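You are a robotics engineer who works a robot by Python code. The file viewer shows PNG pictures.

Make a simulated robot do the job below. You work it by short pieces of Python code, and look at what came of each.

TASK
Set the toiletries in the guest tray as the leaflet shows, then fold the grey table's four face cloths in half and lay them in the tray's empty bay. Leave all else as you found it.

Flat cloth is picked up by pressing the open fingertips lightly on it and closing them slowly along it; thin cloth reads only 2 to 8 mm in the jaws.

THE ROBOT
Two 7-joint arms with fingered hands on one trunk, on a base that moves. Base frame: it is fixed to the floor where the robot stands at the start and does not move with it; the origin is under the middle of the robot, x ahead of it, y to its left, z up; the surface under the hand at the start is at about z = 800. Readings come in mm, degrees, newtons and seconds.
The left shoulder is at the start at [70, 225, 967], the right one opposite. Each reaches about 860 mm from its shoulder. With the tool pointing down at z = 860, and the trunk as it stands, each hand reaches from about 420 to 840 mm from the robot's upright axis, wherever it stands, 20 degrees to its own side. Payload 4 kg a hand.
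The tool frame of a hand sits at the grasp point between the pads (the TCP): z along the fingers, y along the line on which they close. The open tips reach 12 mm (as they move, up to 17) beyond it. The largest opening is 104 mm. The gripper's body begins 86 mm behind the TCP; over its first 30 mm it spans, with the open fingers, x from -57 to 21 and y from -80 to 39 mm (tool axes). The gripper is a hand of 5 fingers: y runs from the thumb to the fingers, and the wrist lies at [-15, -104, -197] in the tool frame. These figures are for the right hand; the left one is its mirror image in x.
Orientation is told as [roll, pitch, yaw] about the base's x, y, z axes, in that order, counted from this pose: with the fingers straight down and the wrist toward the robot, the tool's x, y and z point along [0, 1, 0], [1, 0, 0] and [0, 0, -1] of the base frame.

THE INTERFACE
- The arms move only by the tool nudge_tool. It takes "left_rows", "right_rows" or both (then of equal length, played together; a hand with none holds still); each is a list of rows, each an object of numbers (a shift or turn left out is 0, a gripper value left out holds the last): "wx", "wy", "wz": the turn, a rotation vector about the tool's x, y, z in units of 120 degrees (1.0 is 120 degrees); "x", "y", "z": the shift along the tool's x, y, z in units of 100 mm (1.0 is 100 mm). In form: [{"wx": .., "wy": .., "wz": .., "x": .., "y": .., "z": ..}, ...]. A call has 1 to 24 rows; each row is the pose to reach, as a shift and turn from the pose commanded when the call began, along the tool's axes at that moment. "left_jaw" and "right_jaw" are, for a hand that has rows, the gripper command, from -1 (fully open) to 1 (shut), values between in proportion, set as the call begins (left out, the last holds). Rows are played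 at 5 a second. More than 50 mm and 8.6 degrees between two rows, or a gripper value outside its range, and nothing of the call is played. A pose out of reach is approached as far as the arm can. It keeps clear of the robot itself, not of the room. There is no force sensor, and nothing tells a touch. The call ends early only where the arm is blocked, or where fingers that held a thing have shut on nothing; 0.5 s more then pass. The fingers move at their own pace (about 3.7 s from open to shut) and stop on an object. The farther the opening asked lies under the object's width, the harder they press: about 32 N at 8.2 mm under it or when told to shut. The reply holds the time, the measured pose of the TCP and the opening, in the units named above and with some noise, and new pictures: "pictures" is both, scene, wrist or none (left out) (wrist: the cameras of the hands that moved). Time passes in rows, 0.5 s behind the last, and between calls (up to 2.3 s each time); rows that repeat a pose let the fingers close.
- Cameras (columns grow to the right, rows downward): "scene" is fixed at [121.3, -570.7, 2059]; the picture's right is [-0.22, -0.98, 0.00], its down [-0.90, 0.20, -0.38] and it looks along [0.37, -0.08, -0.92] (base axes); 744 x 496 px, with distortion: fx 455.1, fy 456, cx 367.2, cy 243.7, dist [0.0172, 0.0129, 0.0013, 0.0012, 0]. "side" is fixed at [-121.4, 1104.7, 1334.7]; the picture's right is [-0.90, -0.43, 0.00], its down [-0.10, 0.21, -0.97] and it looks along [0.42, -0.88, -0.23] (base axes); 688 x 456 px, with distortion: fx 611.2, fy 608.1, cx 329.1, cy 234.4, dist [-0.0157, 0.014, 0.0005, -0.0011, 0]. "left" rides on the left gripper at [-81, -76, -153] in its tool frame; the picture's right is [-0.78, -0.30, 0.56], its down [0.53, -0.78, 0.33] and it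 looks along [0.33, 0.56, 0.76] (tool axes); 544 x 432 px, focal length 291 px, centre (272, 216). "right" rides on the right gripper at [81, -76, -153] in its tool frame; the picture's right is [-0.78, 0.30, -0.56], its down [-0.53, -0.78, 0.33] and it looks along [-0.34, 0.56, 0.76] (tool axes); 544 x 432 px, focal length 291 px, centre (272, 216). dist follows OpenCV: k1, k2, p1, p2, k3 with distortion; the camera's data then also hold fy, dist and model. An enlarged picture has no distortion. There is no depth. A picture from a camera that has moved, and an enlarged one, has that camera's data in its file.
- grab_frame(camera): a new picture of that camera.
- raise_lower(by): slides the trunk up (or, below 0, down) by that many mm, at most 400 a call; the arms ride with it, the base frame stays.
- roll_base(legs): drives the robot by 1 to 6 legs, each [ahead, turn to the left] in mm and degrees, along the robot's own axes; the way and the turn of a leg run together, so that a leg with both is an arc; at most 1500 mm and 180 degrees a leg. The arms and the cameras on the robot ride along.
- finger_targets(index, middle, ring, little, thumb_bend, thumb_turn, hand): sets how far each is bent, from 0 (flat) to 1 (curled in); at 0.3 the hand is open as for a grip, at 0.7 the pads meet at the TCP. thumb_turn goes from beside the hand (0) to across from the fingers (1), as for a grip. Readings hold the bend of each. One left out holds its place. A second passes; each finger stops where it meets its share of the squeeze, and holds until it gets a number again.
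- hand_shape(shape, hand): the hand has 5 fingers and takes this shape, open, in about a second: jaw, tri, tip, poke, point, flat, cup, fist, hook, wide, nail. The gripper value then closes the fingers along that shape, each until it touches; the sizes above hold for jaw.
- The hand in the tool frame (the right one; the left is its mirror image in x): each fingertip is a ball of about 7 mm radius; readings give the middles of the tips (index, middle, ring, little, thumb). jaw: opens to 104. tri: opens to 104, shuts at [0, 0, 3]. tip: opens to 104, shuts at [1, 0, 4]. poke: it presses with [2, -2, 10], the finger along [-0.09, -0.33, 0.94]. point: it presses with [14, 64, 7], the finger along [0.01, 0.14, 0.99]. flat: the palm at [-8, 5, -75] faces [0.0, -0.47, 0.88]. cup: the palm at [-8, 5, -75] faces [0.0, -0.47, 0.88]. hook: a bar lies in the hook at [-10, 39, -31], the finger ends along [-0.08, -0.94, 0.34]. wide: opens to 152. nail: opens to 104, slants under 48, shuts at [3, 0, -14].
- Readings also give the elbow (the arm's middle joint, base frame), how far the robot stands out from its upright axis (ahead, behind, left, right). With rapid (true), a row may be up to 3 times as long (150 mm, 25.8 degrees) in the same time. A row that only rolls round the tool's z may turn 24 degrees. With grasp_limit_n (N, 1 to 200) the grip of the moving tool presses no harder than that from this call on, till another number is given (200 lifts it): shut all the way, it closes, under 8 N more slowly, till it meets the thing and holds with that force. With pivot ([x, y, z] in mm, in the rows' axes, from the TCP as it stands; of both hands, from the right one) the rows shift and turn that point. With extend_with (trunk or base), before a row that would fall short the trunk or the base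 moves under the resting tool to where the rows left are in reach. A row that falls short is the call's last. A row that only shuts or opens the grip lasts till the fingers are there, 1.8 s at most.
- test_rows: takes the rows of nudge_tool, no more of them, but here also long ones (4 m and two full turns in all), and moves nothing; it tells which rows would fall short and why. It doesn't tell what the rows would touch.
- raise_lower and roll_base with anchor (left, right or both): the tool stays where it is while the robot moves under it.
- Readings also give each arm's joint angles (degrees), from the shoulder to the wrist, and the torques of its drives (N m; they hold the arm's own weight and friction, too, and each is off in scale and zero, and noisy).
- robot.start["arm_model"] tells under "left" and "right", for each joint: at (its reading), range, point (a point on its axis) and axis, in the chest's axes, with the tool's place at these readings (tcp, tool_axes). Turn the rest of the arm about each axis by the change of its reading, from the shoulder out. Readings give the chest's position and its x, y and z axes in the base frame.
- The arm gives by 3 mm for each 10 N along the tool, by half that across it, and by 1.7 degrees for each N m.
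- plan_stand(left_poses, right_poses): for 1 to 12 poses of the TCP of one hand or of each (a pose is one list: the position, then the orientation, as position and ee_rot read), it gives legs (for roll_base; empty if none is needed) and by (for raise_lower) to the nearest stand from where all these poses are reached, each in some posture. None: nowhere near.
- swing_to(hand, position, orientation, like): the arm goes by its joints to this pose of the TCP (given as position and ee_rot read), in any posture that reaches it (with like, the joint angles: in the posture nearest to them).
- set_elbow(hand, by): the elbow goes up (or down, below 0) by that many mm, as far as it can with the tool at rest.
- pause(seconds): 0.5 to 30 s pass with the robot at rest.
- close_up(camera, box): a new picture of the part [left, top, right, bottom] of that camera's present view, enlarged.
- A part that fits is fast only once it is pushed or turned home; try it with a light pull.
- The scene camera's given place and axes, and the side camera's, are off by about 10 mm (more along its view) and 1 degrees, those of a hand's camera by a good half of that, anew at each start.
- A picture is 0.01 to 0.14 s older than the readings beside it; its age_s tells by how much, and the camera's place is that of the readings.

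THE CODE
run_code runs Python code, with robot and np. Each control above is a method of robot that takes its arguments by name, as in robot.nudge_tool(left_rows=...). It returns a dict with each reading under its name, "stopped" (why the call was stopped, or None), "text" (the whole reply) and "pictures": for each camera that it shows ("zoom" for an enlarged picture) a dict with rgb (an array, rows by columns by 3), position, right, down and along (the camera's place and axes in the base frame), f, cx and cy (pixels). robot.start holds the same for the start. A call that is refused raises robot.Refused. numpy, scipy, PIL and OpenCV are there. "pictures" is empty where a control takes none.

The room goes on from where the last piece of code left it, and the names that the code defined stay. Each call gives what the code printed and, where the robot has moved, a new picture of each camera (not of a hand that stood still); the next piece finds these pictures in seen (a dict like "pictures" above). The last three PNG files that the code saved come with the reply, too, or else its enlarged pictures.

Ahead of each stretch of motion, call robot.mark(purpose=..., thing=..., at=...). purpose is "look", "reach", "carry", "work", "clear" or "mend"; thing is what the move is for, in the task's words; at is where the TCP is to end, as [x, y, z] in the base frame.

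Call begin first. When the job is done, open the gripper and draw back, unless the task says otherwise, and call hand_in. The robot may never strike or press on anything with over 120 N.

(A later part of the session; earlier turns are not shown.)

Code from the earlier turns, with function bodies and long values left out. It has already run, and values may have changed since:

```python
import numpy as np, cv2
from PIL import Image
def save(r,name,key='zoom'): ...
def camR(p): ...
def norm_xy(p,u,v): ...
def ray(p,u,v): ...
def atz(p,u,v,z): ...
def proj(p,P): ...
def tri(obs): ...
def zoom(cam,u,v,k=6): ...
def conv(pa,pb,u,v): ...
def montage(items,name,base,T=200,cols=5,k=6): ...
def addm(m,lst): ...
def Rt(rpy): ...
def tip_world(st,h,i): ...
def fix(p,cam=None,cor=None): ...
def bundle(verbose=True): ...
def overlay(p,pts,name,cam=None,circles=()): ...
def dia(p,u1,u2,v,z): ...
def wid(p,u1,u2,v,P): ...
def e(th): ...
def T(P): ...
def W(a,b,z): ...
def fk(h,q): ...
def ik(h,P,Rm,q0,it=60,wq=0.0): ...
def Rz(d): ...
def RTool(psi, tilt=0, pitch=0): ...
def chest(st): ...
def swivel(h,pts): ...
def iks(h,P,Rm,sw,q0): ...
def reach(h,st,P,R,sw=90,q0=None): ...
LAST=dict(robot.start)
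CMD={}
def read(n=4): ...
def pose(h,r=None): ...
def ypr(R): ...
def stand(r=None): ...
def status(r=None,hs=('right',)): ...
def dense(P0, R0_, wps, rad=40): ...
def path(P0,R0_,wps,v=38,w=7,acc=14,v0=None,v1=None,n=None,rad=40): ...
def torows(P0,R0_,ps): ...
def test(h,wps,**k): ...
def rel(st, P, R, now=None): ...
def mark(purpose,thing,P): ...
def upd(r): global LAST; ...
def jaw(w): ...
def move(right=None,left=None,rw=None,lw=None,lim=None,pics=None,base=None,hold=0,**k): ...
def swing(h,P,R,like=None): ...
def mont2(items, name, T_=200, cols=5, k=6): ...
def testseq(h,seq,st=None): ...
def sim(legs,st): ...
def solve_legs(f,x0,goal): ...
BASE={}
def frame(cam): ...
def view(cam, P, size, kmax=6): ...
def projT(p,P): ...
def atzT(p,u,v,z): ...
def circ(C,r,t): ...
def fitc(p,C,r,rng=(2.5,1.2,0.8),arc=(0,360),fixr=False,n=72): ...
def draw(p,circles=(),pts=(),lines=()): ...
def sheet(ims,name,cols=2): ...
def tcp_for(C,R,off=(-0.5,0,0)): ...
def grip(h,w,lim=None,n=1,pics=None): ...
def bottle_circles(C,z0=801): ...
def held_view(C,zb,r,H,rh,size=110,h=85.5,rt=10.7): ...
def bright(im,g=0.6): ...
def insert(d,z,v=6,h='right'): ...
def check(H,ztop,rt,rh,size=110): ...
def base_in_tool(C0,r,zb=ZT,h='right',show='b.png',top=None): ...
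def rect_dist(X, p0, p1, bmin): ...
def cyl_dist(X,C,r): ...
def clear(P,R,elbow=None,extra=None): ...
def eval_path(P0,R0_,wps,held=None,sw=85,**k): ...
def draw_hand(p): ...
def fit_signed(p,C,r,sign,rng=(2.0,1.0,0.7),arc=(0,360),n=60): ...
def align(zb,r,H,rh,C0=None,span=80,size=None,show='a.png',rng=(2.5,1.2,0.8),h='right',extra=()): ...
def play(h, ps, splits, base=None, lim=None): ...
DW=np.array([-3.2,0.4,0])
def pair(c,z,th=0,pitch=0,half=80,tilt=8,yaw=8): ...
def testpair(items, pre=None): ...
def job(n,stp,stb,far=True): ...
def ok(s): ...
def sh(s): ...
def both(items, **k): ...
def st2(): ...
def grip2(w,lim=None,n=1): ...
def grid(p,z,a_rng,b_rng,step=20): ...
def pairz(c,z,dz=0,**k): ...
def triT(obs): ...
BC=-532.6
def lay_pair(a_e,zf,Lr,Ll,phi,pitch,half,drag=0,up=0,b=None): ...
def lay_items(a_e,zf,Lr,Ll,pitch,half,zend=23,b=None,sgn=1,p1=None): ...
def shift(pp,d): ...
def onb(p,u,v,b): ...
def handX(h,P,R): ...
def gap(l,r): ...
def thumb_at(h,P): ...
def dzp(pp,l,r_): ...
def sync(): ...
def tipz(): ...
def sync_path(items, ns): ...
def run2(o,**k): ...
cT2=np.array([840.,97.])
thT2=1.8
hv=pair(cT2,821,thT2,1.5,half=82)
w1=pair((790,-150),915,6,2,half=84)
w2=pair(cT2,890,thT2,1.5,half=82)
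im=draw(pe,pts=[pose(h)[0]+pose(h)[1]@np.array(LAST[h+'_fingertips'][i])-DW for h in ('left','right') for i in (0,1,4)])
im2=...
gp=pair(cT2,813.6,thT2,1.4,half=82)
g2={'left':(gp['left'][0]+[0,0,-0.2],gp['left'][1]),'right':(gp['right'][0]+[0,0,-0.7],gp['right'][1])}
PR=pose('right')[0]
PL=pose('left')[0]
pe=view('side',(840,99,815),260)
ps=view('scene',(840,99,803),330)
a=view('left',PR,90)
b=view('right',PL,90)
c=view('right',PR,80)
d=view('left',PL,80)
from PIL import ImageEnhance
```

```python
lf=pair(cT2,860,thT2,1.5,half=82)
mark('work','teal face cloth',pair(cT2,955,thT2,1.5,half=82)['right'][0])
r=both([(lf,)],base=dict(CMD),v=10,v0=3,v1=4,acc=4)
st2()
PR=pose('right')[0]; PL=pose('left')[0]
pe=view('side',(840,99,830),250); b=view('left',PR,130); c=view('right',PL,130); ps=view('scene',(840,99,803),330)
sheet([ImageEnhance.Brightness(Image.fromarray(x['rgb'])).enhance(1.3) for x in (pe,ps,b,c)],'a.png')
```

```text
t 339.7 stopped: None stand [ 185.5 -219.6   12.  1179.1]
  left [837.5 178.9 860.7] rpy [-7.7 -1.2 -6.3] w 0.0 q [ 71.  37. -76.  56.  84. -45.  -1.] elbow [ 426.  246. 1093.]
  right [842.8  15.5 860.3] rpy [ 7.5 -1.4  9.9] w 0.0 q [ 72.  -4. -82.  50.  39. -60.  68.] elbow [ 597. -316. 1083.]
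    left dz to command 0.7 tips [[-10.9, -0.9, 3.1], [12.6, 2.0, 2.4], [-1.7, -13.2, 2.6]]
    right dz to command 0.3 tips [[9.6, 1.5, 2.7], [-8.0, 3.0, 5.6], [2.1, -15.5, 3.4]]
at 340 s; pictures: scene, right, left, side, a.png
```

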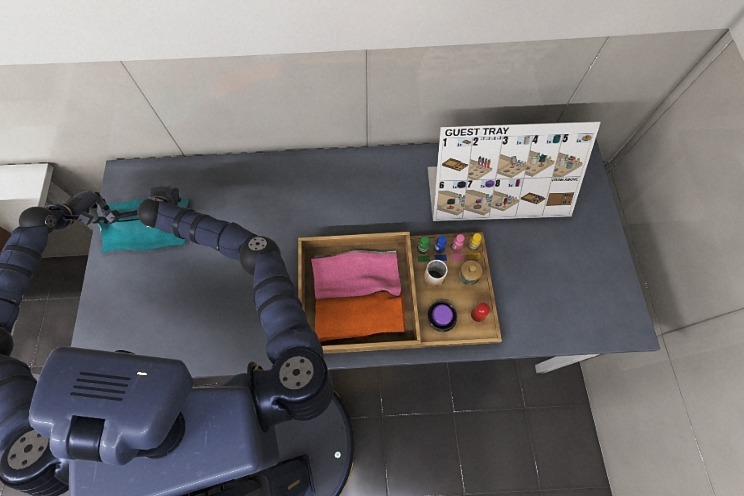

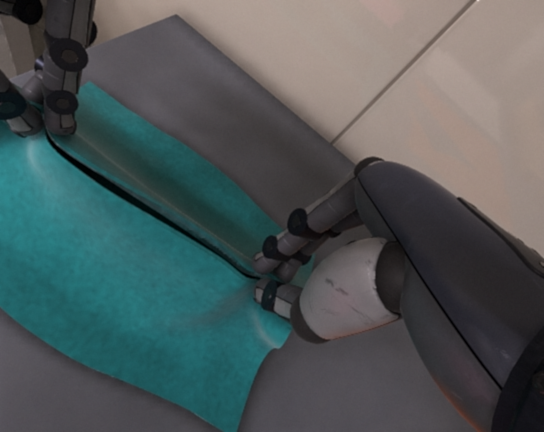

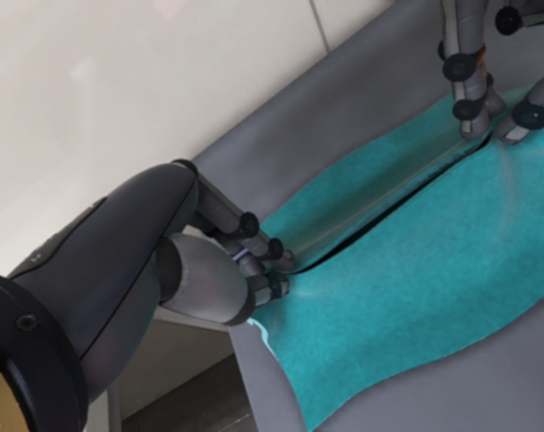

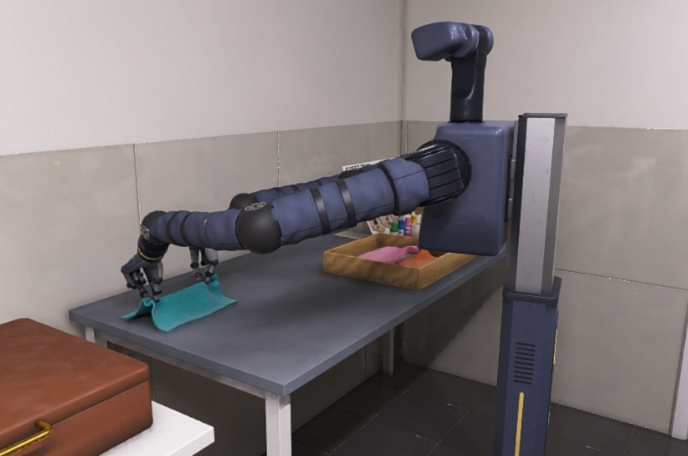

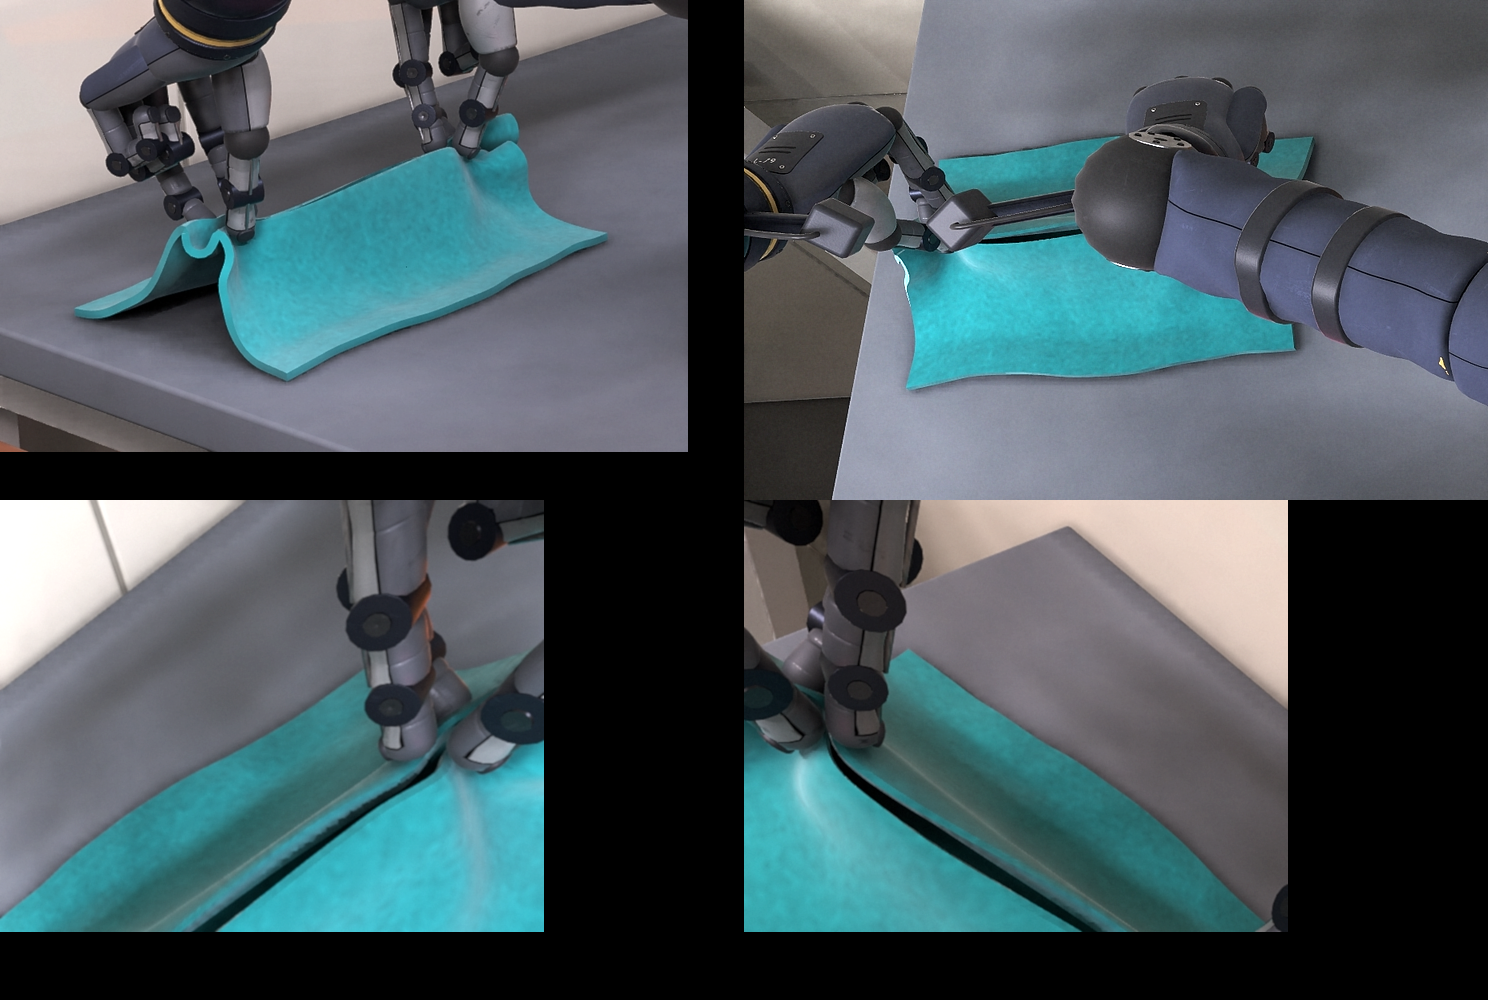

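```python
up1=pair((800,60),990,6,1.5,half=82)
mark('work','teal face cloth',up1['right'][0])
r=both([(pair(cT2,925,thT2,1.5,half=82),25),(up1,)],base=dict(CMD),v=20,v0=4,v1=4,acc=5)
st2()
pe=view('side',(800,60,925),260); 
sheet([ImageEnhance.Brightness(Image.fromarray(pe['rgb'])).enhance(1.2).resize((1376,912),Image.BICUBIC)],'a.png')
```

```text
t 342.4 stopped: None stand [ 185.6 -219.7   12.  1178.1]
  left [791.7 141.5 990.4] rpy [-7.9 -1.3 -1.9] w 0.0 q [ 82.  47. -77.  83.  76. -58.  25.] elbow [ 392.  287. 1150.]
  right [808.1 -20.9 990.3] rpy [ 7.7 -1.6 13.8] w 0.0 q [ 85.   8. -82.  75.  51. -73.  70.] elbow [ 628. -385. 1152.]
    left dz to command 0.4 tips [[-10.9, -0.9, 3.1], [12.6, 2.0, 2.4], [-0.4, -13.0, 3.3]]
    right dz to command 0.3 tips [[9.1, 0.3, 4.0], [-8.0, 3.0, 5.6], [2.1, -15.5, 3.4]]
at 343 s; pictures: scene, right, left, side, a.png
```

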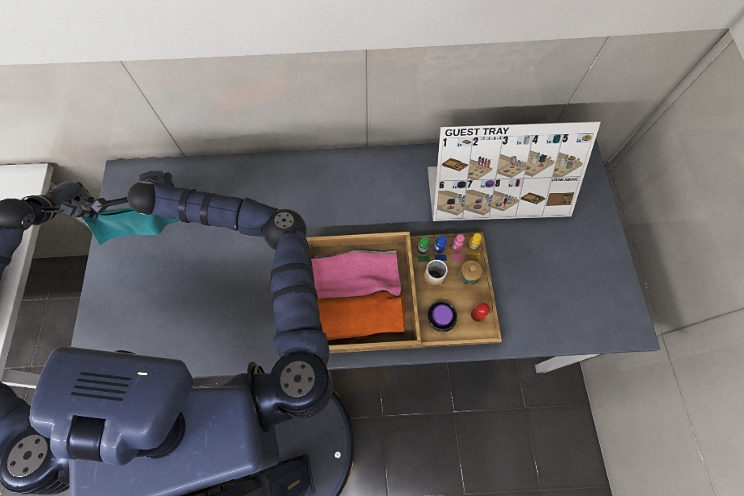

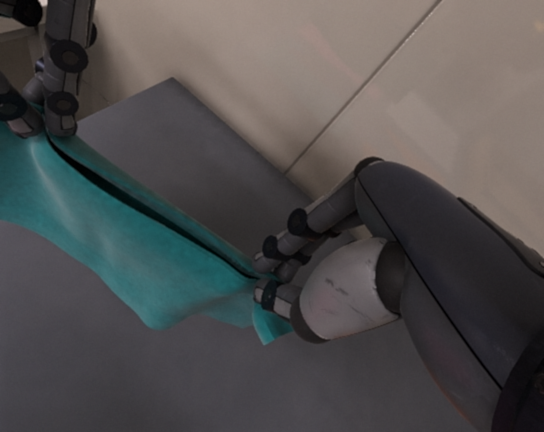

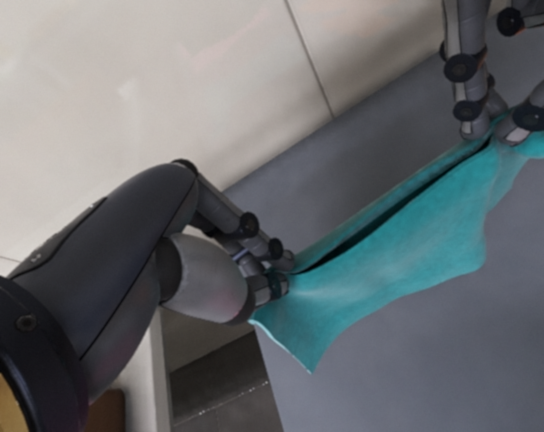

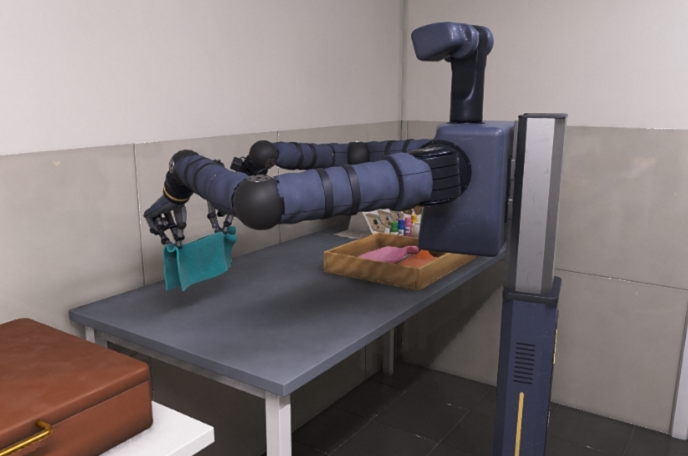

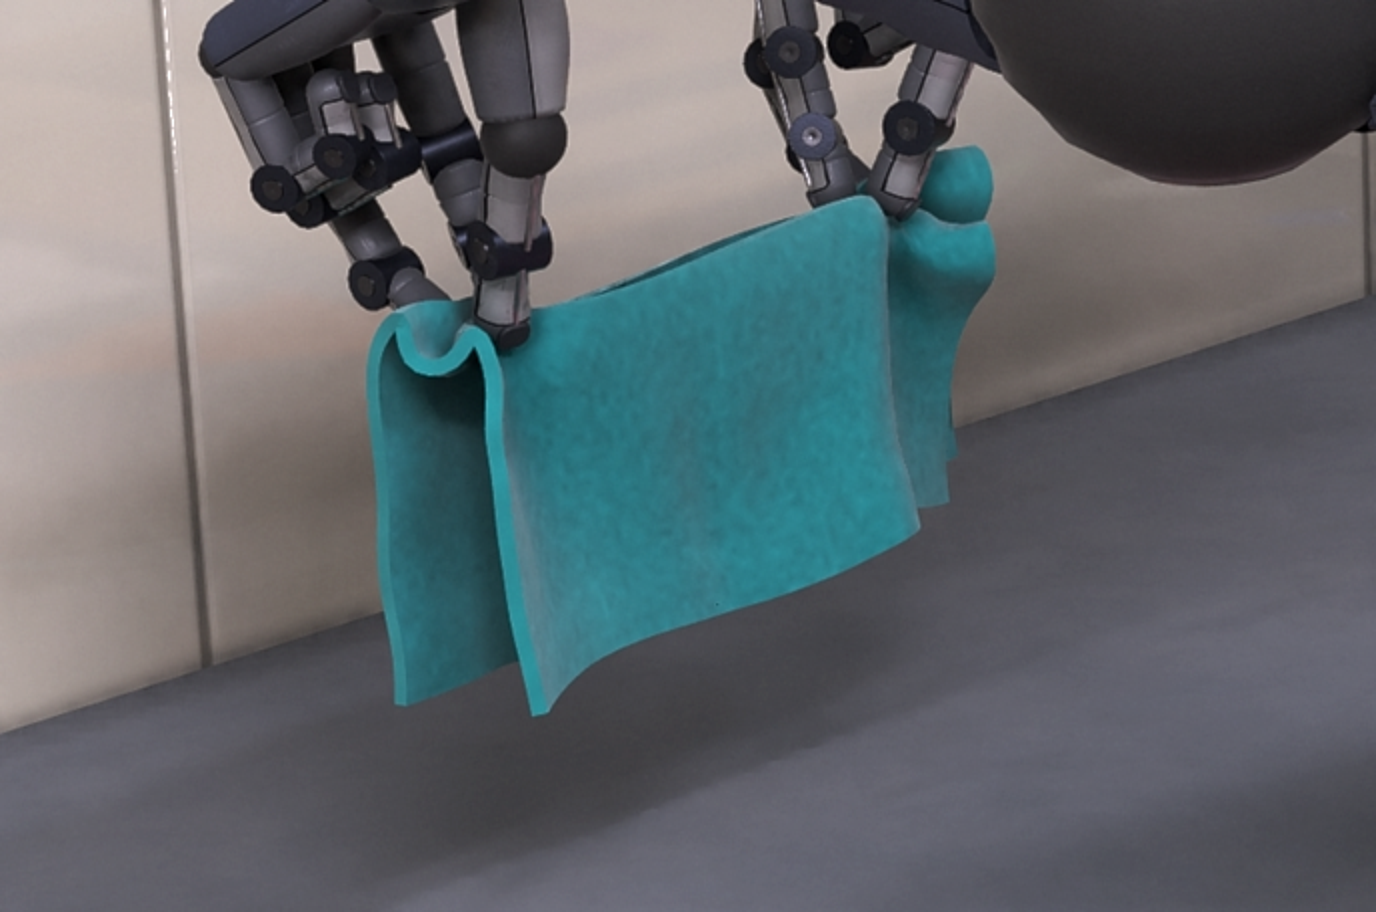

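```python
pl=frame('left'); pr=frame('right')
NLc,er1=triT([(pe,540/2,714/2),(pl,311,373)]); print('NL',NLc,er1,'FL',onb(pe,401/2,705/2,NLc[1]+4))
Bc,er2=triT([(pe,918/2,528/2),(pr,155,329)]); print('bulge',Bc,er2, triT([(pl,483,266),(pr,155,329)]))
NRc,er2=triT([(pe,948/2,503/2),(pr,253,327)]); print('NR',NRc,er2,'FR',onb(pe,955/2,457/2,NRc[1]))
print(pose('left')[0]-DW,pose('right')[0]-DW)
L2=[[-90,-14]]; stB=np.r_[sim(L2,stand())[-1],stand()[3]]; print(stB)
c1=pair((640,-150),1000,0,0,half=82); c2=pair((520,-430),1000,0,-6,half=82); c3=pair((462,BC),990,0,-10,half=82); c4=pair((456,BC),930,0,-10,half=82); c5=pair((490,BC),895,0,-13,half=82); c6=pair((545,BC),846,0,-16,half=82)
print(testpair([(stB,x) for x in (c1,c2,c3,c4,c5,c6)]))
```

```text
NL [738.5 173.8 889.1] [0.5, 0.5] FL [790.4 177.8 882.8]
bulge [756.1  13.4 897.8] [0.1, 0.1] (array([755. ,  13.4, 900.9]), [0.5, 0.5])
NR [812.  -56.4 878.8] [0.4, 0.4] FR [808.8 -56.4 894.2]
[794.9 141.1 990.4] [811.3 -21.3 990.3]
[  96.2 -227.5   -2.  1178.1]
every row is in reach
at 344 s; pictures: scene, side
```

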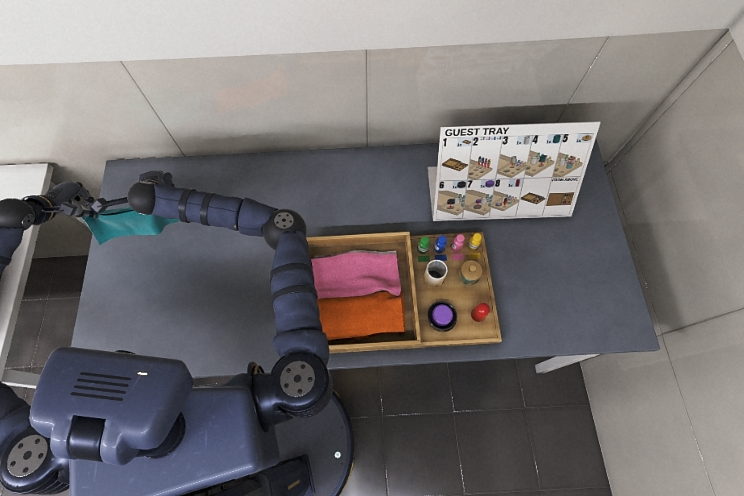

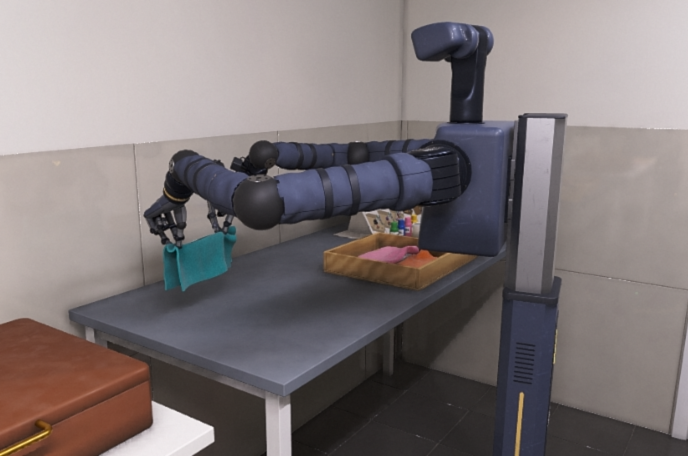

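```python
hov=pair((492,BC),945,0,-8,half=82)
mark('carry','teal face cloth',hov['right'][0])
r=upd(robot.roll_base(legs=L2)); sync(); st2()
c1=pair((640,-290),1000,-3,-2,half=82); c3=pair((505,BC),1000,0,-7,half=82)
print(testpair([(None,x) for x in (c1,c3,hov,c4,c5,c6)]))
```

```text
t 345.5 stopped: None stand [  97.1 -227.5   -2.1 1178.1]
  left [772.7 -24.3 990.4] rpy [ -7.9  -1.3 -15.9] w 0.0 q [ 82.  47. -77.  83.  76. -58.  25.] elbow [ 420.  214. 1151.]
  right [ 749.5 -185.8  989.6] rpy [ 7.7 -1.6 -0.3] w 0.0 q [ 85.   8. -82.  75.  51. -73.  70.] elbow [ 485. -495. 1151.]
    left dz to command 0.0 tips [[-10.9, -0.9, 3.1], [11.4, 1.3, 2.0], [-1.0, -13.3, 2.9]]
    right dz to command 0.0 tips [[9.6, 2.1, 3.4], [-8.0, 3.0, 5.6], [0.9, -14.0, 2.1]]
every row is in reach
at 346 s; pictures: scene, right, left, side
```

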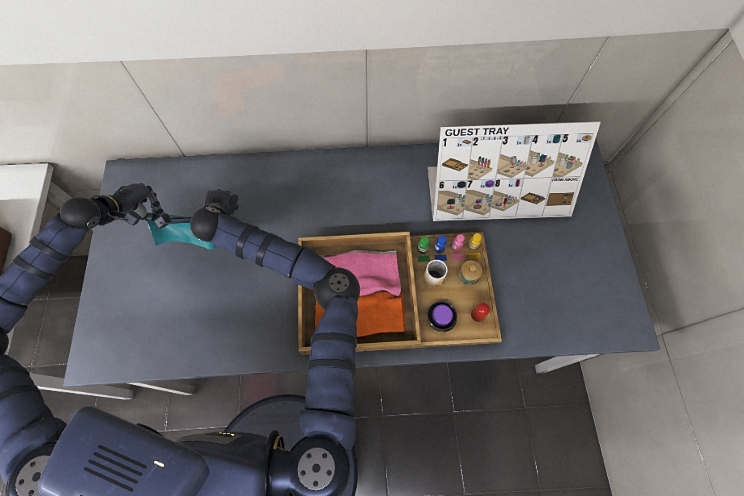

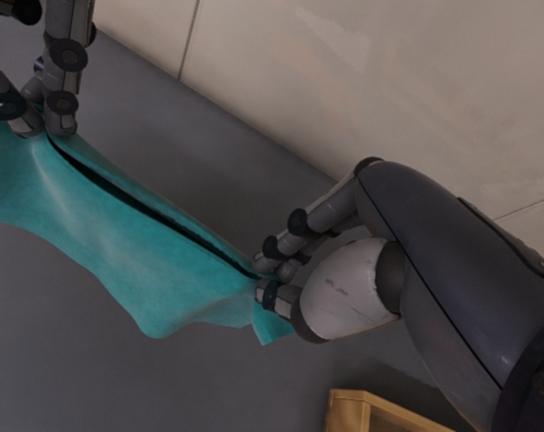

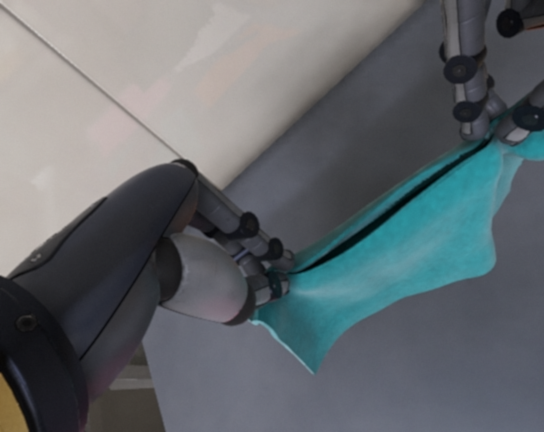

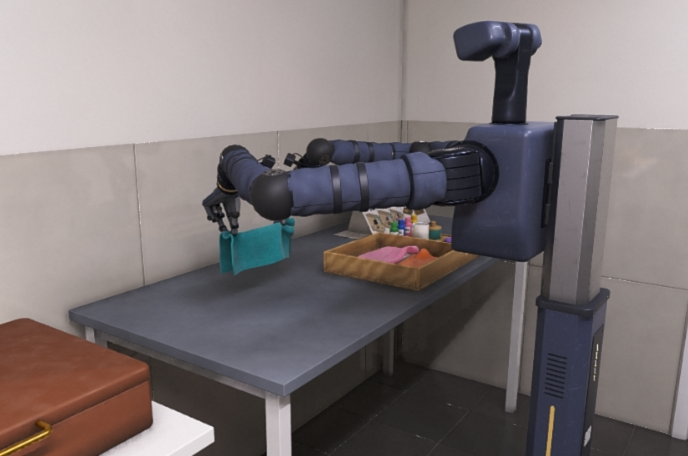

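```python
c3=pair((512,BC),1000,0,-3,half=82.5); hov=pair((500,BC),946,0,-4,half=82.5)
r=both([(c1,100),(c3,35),(hov,)],base=dict(CMD),v=30,acc=8,v0=4,v1=3)
st2()
pe=view('side',(500,BC,870),260); ps=view('scene',(520,BC,830),330)
sheet([ImageEnhance.Brightness(Image.fromarray(x['rgb'])).enhance(1.25) for x in (pe,ps,frame('left'),frame('right'))],'a.png')
```

```text
t 351.6 stopped: None stand [  96.4 -228.2   -2.1 1179.3]
  left [ 499.1 -450.9  945.9] rpy [-8.6  3.8 -8.2] w 0.0 q [ 84. -10. -91.  96.  50. -89. 103.] elbow [ 491.  -93. 1145.]
  right [ 499.2 -615.2  946.4] rpy [8.7 4.  8. ] w 0.0 q [ 72.  97. -80. 124.  84. -48.  22.] elbow [ 129. -785. 1189.]
    left dz to command -0.1 tips [[-10.9, -0.9, 3.1], [11.4, 1.3, 2.0], [-1.0, -13.3, 2.9]]
    right dz to command 0.4 tips [[9.6, 2.1, 3.4], [-8.0, 3.0, 5.6], [1.8, -13.7, 3.1]]
at 352 s; pictures: scene, right, left, side, a.png
```

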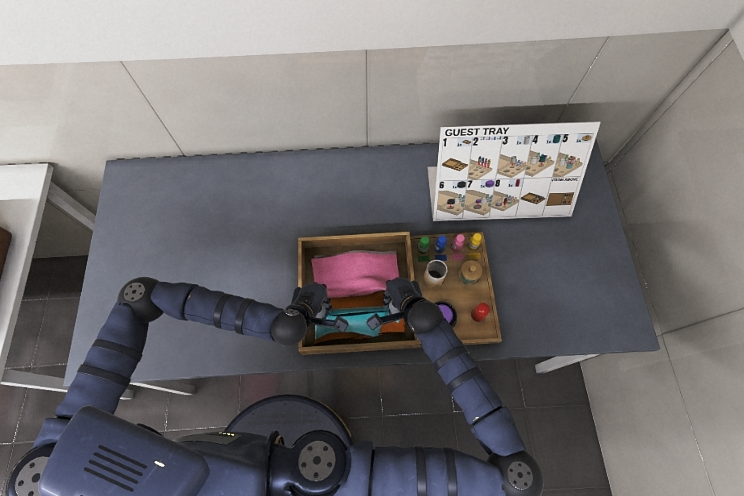

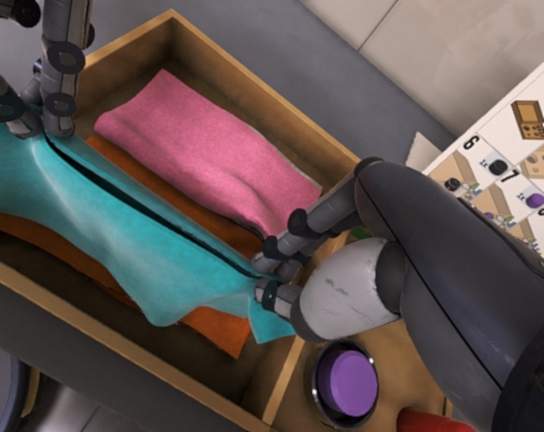

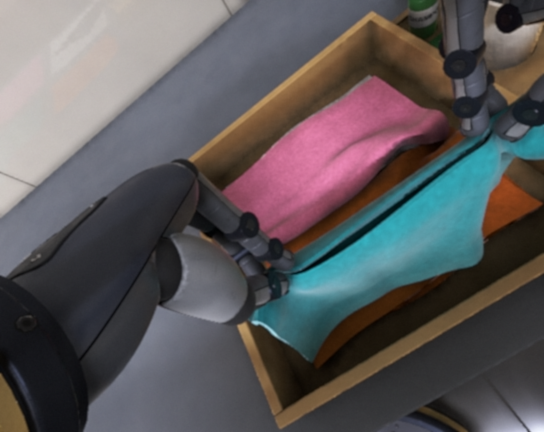

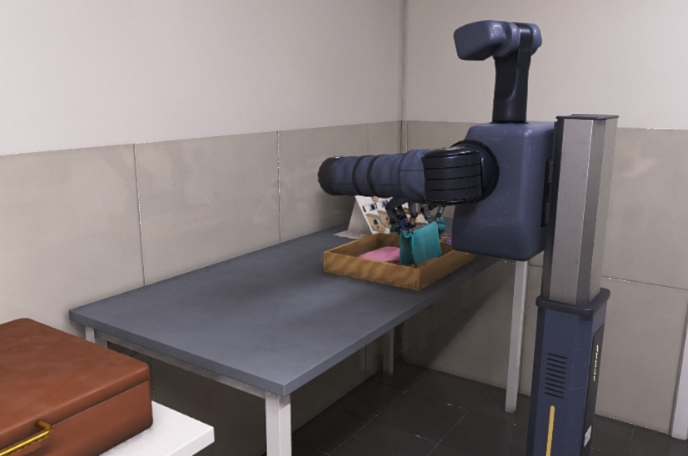

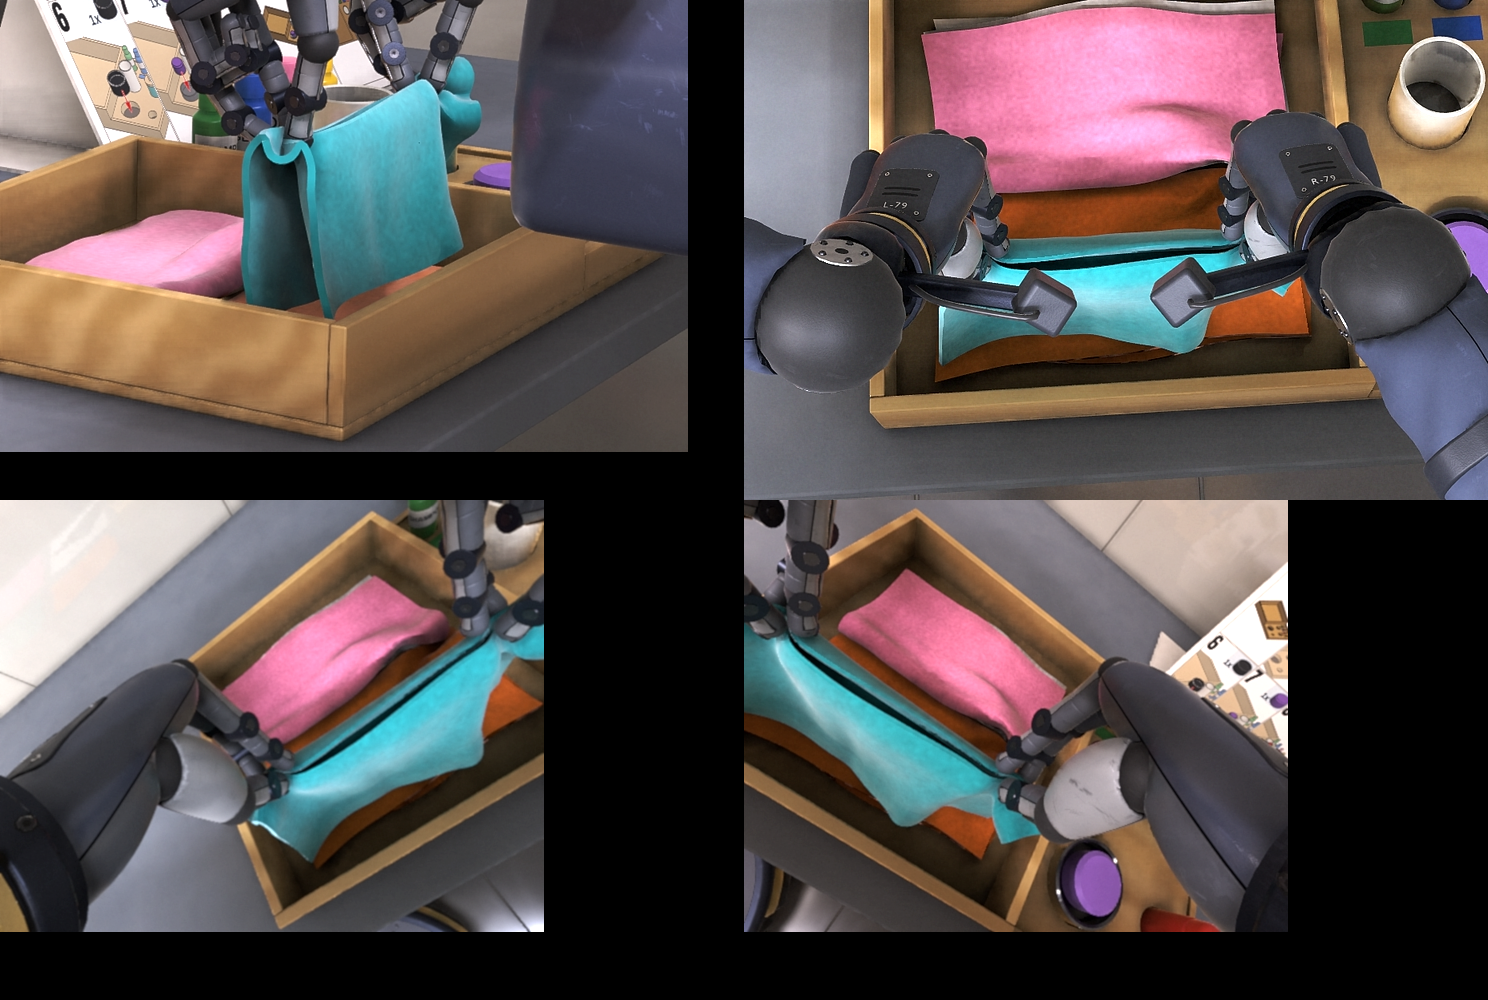

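```python
pl=BASE['left']; pr=BASE['right']
print('NL',triT([(ps,197,365),(pl,314,362),(pe,330,316)]))
print('bulge',triT([(ps,443,352),(pr,160,326),(pl,480,265)]))
print('FL',onb(pe,247,303,-412),atzT(pe,247,303,838))
print('NR?',atzT(pr,251,331,835),atzT(pr,247,318,835))
print('orange near edge',atzT(ps,192,381,817),atzT(ps,565,335,817),atzT(ps,350,362,817),'pink fold',atzT(ps,300,192,832),atzT(ps,470,163,835))
pw=view('right',(485,-640,850),140); pw2=view('left',(485,-640,850),170)
sheet([ImageEnhance.Brightness(Image.fromarray(x['rgb'])).enhance(1.25) for x in (pw,pw2)],'a.png')
```

```text
NL (array([ 447.4, -418.9,  852.4]), [1.5, 2.5, 2.3])
bulge (array([ 444.6, -576.3,  852.4]), [1.3, 2.0, 2.2])
FL [ 497. -412.  854.] [ 523.  -460.5  838. ]
NR? [ 484.  -651.3  835. ] [ 491.9 -641.9  835. ]
orange near edge [ 443.2 -410.4  817. ] [ 458.7 -657.5  817. ] [ 449.4 -514.6  817. ] pink fold [ 562.6 -486.6  832. ] [ 575.1 -602.3  835. ]
at 352 s; pictures: a.png
```

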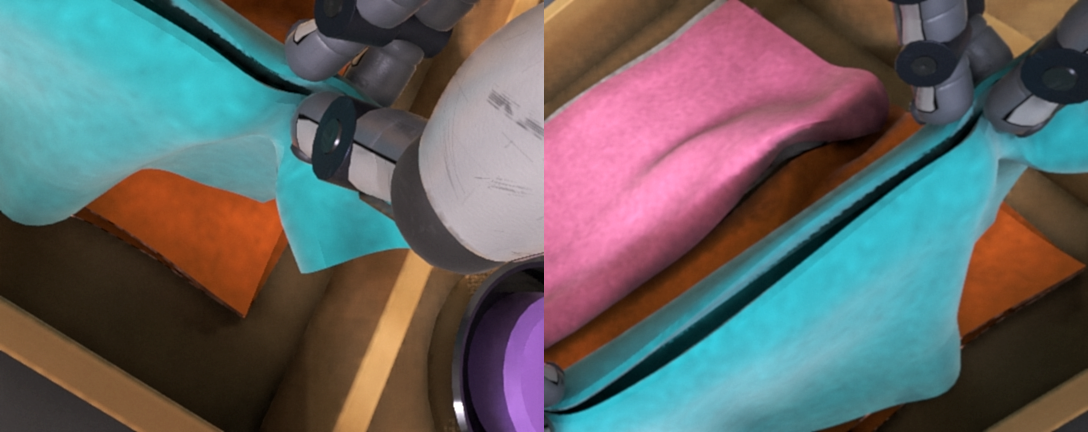

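```python
sync()
PS=[(474,937,-8),(455,932,-11),(455,924,-12),(463,918,-13),(481,906,-14),(509,880,-15),(532,857,-15),(544,846,-13)]
items=[(pair((a_,BC),z_,0,p_,half=83),) for a_,z_,p_ in PS]
print(testpair([(None,x[0]) for x in items]), min(gap(x[0]['left'],x[0]['right']) for x in items))
mark('work','teal face cloth',items[-1][0]['right'][0])
r=run2(sync_path(items,[3,2,2,2,2,3,3,2]))
st2()
pe=view('side',(510,BC,840),240); ps=view('scene',(530,BC,830),300)
sheet([ImageEnhance.Brightness(Image.fromarray(x['rgb'])).enhance(1.25) for x in (pe,ps,frame('left'),frame('right'))],'a.png')
```

```text
every row is in reach 23.917101464583368
t 356.0 stopped: None stand [  96.6 -228.2   -2.1 1177.9]
  left [ 544.  -449.5  846.6] rpy [-9.9 13.1 -8.2] w 0.0 q [ 72.  -8. -92.  80.  49. -77.  90.] elbow [ 479.  -83. 1077.]
  right [ 544.5 -615.6  845.9] rpy [ 9.9 13.2  8.2] w 0.0 q [ 64.  80. -83. 106.  82. -48.  20.] elbow [ 217. -779. 1147.]
    left dz to command 0.6 tips [[-10.9, -0.9, 3.1], [11.4, 1.3, 2.0], [-0.7, -12.7, 2.8]]
    right dz to command -0.1 tips [[9.3, 0.3, 3.0], [-7.9, 1.7, 4.5], [1.8, -13.7, 3.1]]
at 356 s; pictures: scene, right, left, side, a.png
```

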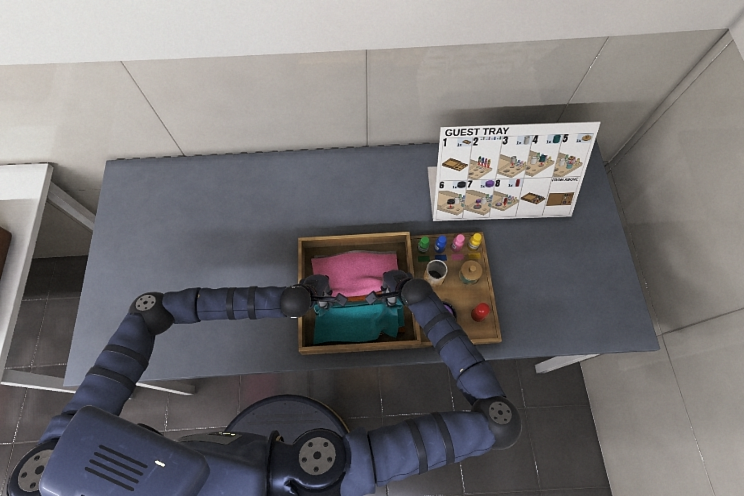

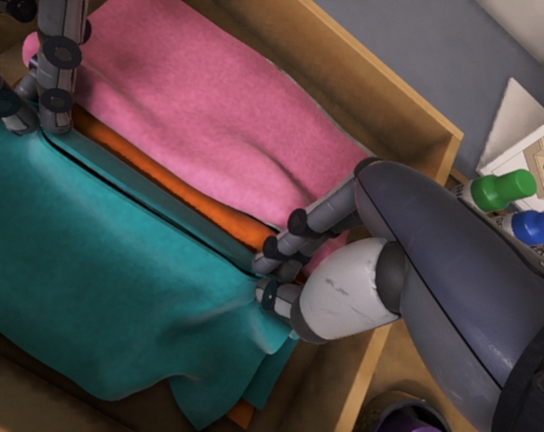

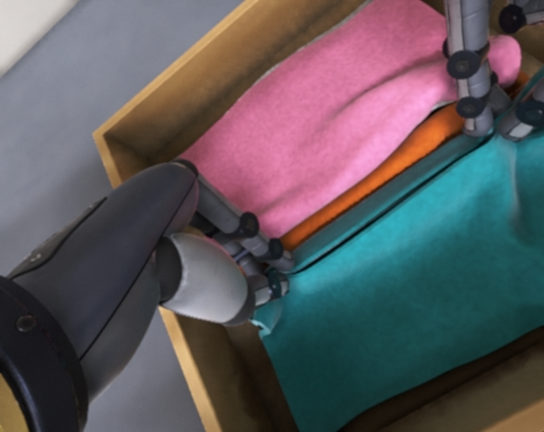

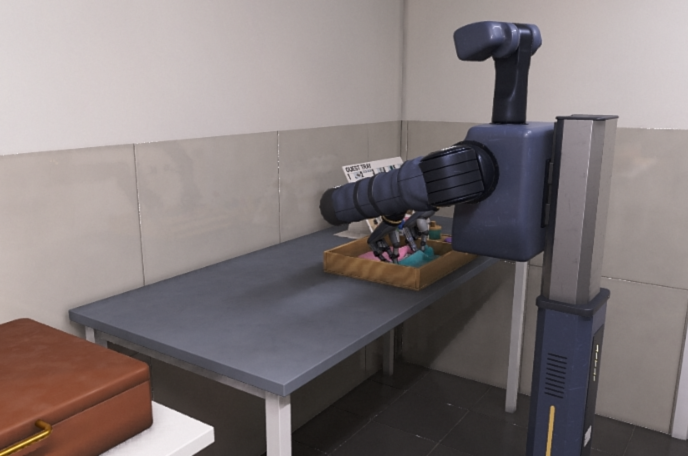

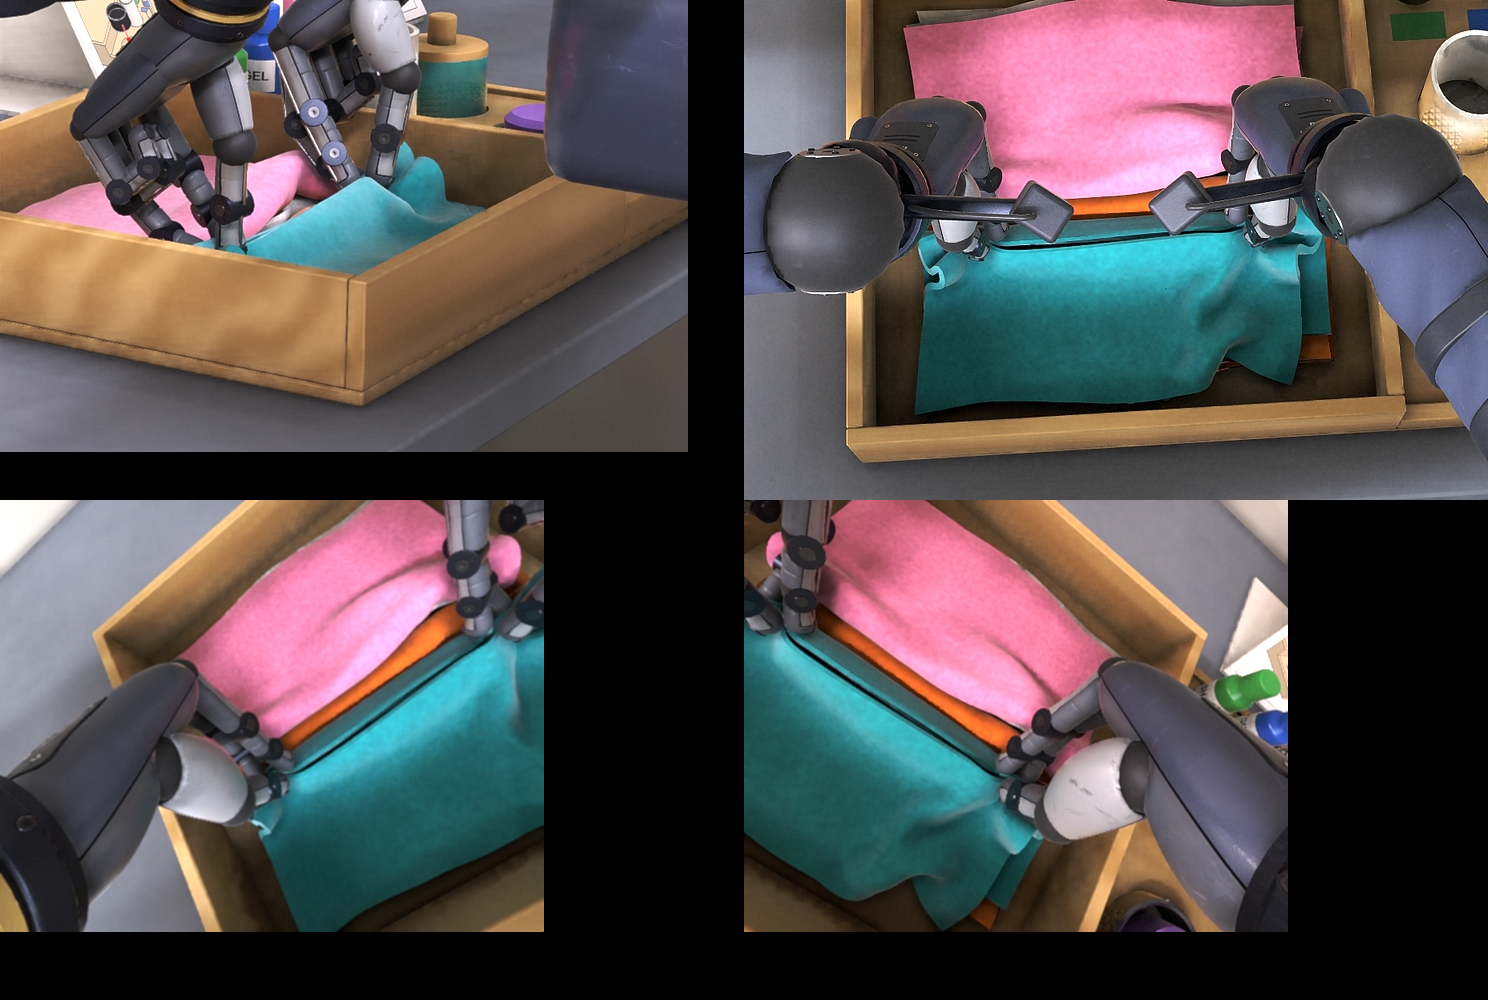

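```python
mark('clear','teal face cloth',pair((538,BC),856,0,-3,half=83)['right'][0])
q2=pair((539,BC),855,0,-3,half=83)
r=run2(sync_path([(pair((543,BC),848,0,-11,half=83),),(q2,)],[2,4]),left_jaw=jaw(36),right_jaw=jaw(36))
st2()
pe=view('side',(510,BC,840),240); ps=view('scene',(530,BC,830),300)
sheet([ImageEnhance.Brightness(Image.fromarray(x['rgb'])).enhance(1.25) for x in (pe,ps,frame('left'),frame('right'))],'a.png')
```

```text
t 357.6 stopped: None stand [  96.3 -228.3   -2.1 1177. ]
  left [ 539.5 -449.1  856. ] rpy [-8.5  2.9 -7.9] w 37.8 q [ 70.  -8. -93.  87.  36. -82.  96.] elbow [ 477.  -83. 1068.]
  right [ 538.8 -615.9  855.7] rpy [8.3 3.1 7.9] w 36.0 q [ 62.  86. -83. 114.  72. -36.  26.] elbow [ 182. -785. 1160.]
    left dz to command 1.0 tips [[-9.0, 25.3, 4.9], [8.3, 24.2, 4.8], [0.6, -26.0, 3.1]]
    right dz to command 0.7 tips [[9.5, 24.6, 3.1], [-9.1, 24.9, 3.6], [-0.1, -26.9, 2.8]]
at 358 s; pictures: scene, right, left, side, a.png
```

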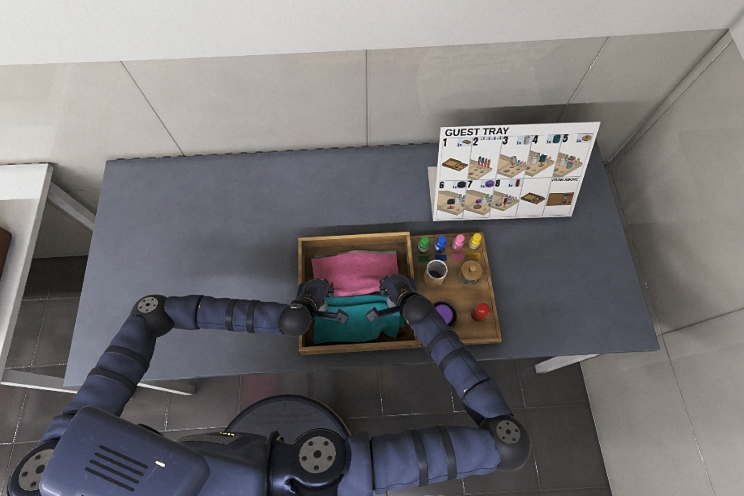

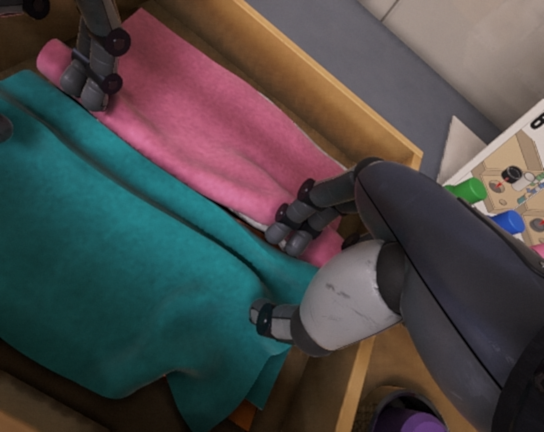

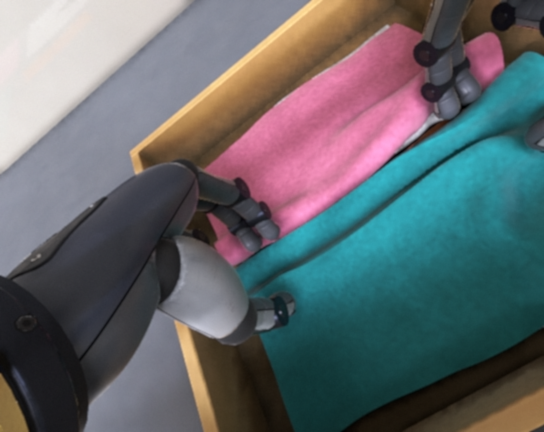

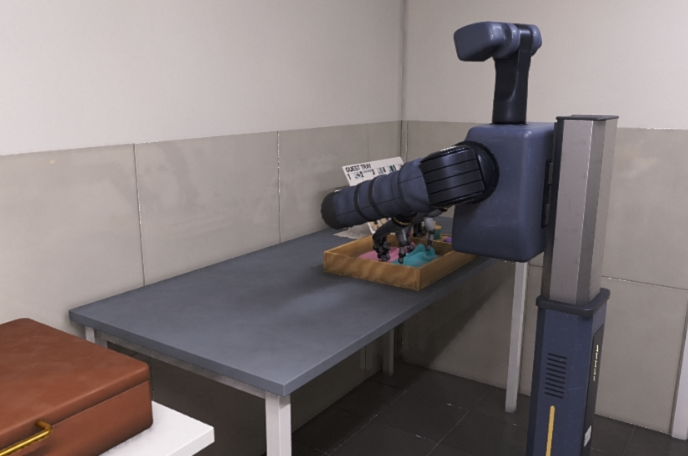

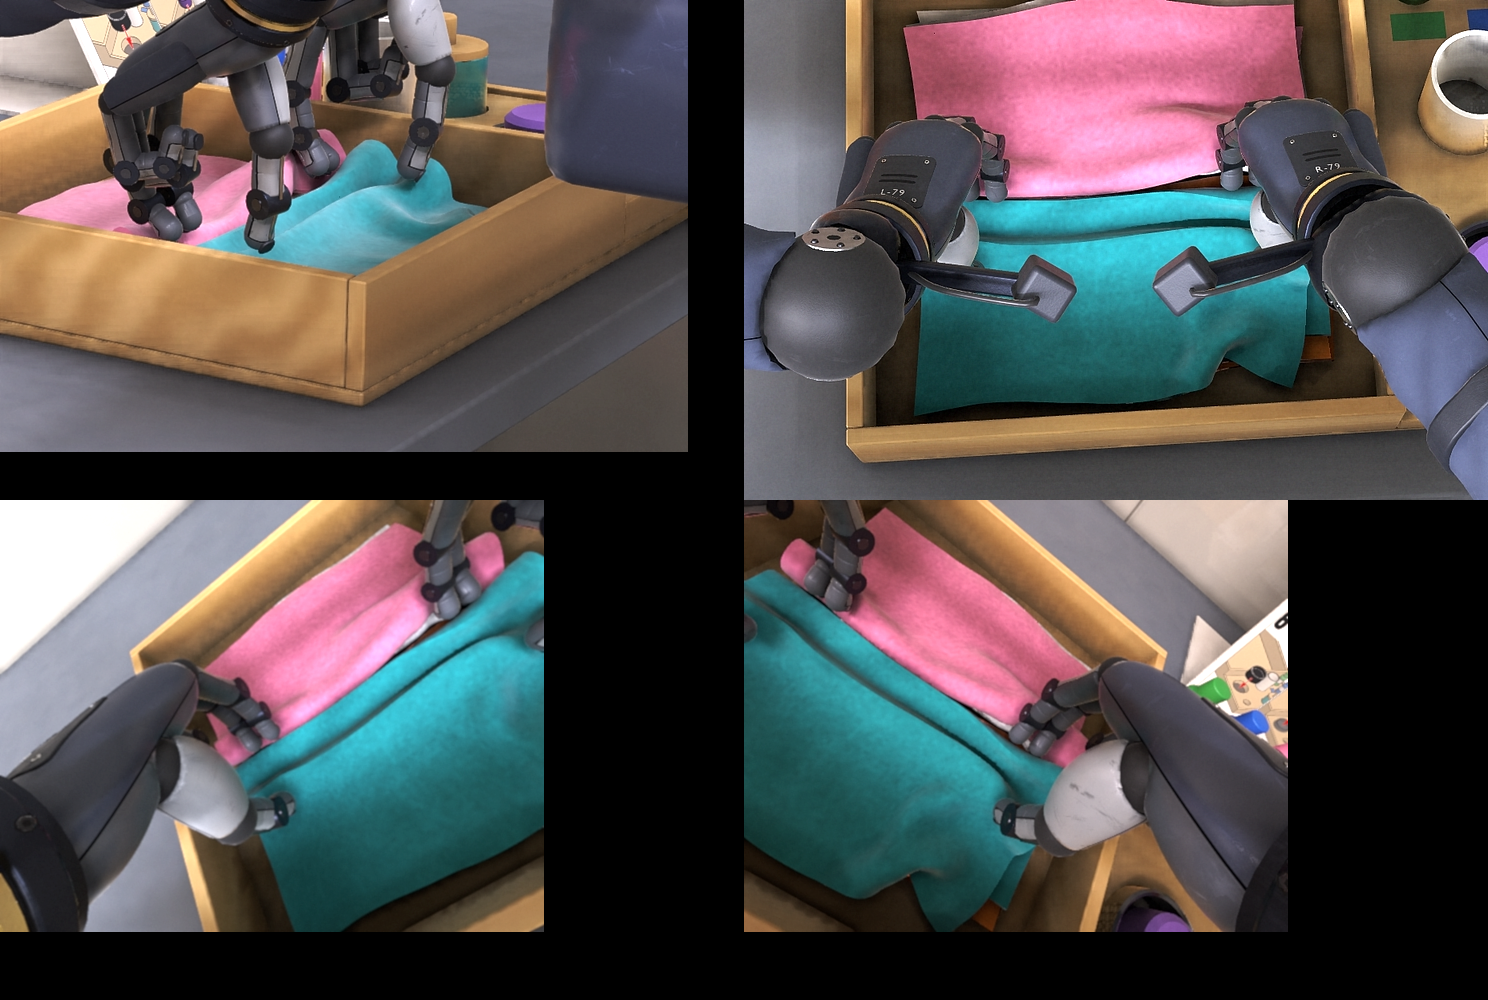

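```python
E=lambda x,k=1.5: ImageEnhance.Brightness(Image.fromarray(x['rgb'])).enhance(k)
v1=view('side',(535,-640,840),110); v2=view('left',(535,-610,838),140); v3=view('right',(530,-430,832),130); v4=view('left',(490,-430,828),150); v5=view('right',(490,-630,832),140); v6=view('scene',(480,-620,826),140)
sheet([E(v1),E(v6)],'a.png'); sheet([E(v2),E(v3),E(v4),E(v5)],'b.png')
```

```text
at 358 s; pictures: a.png, b.png
```

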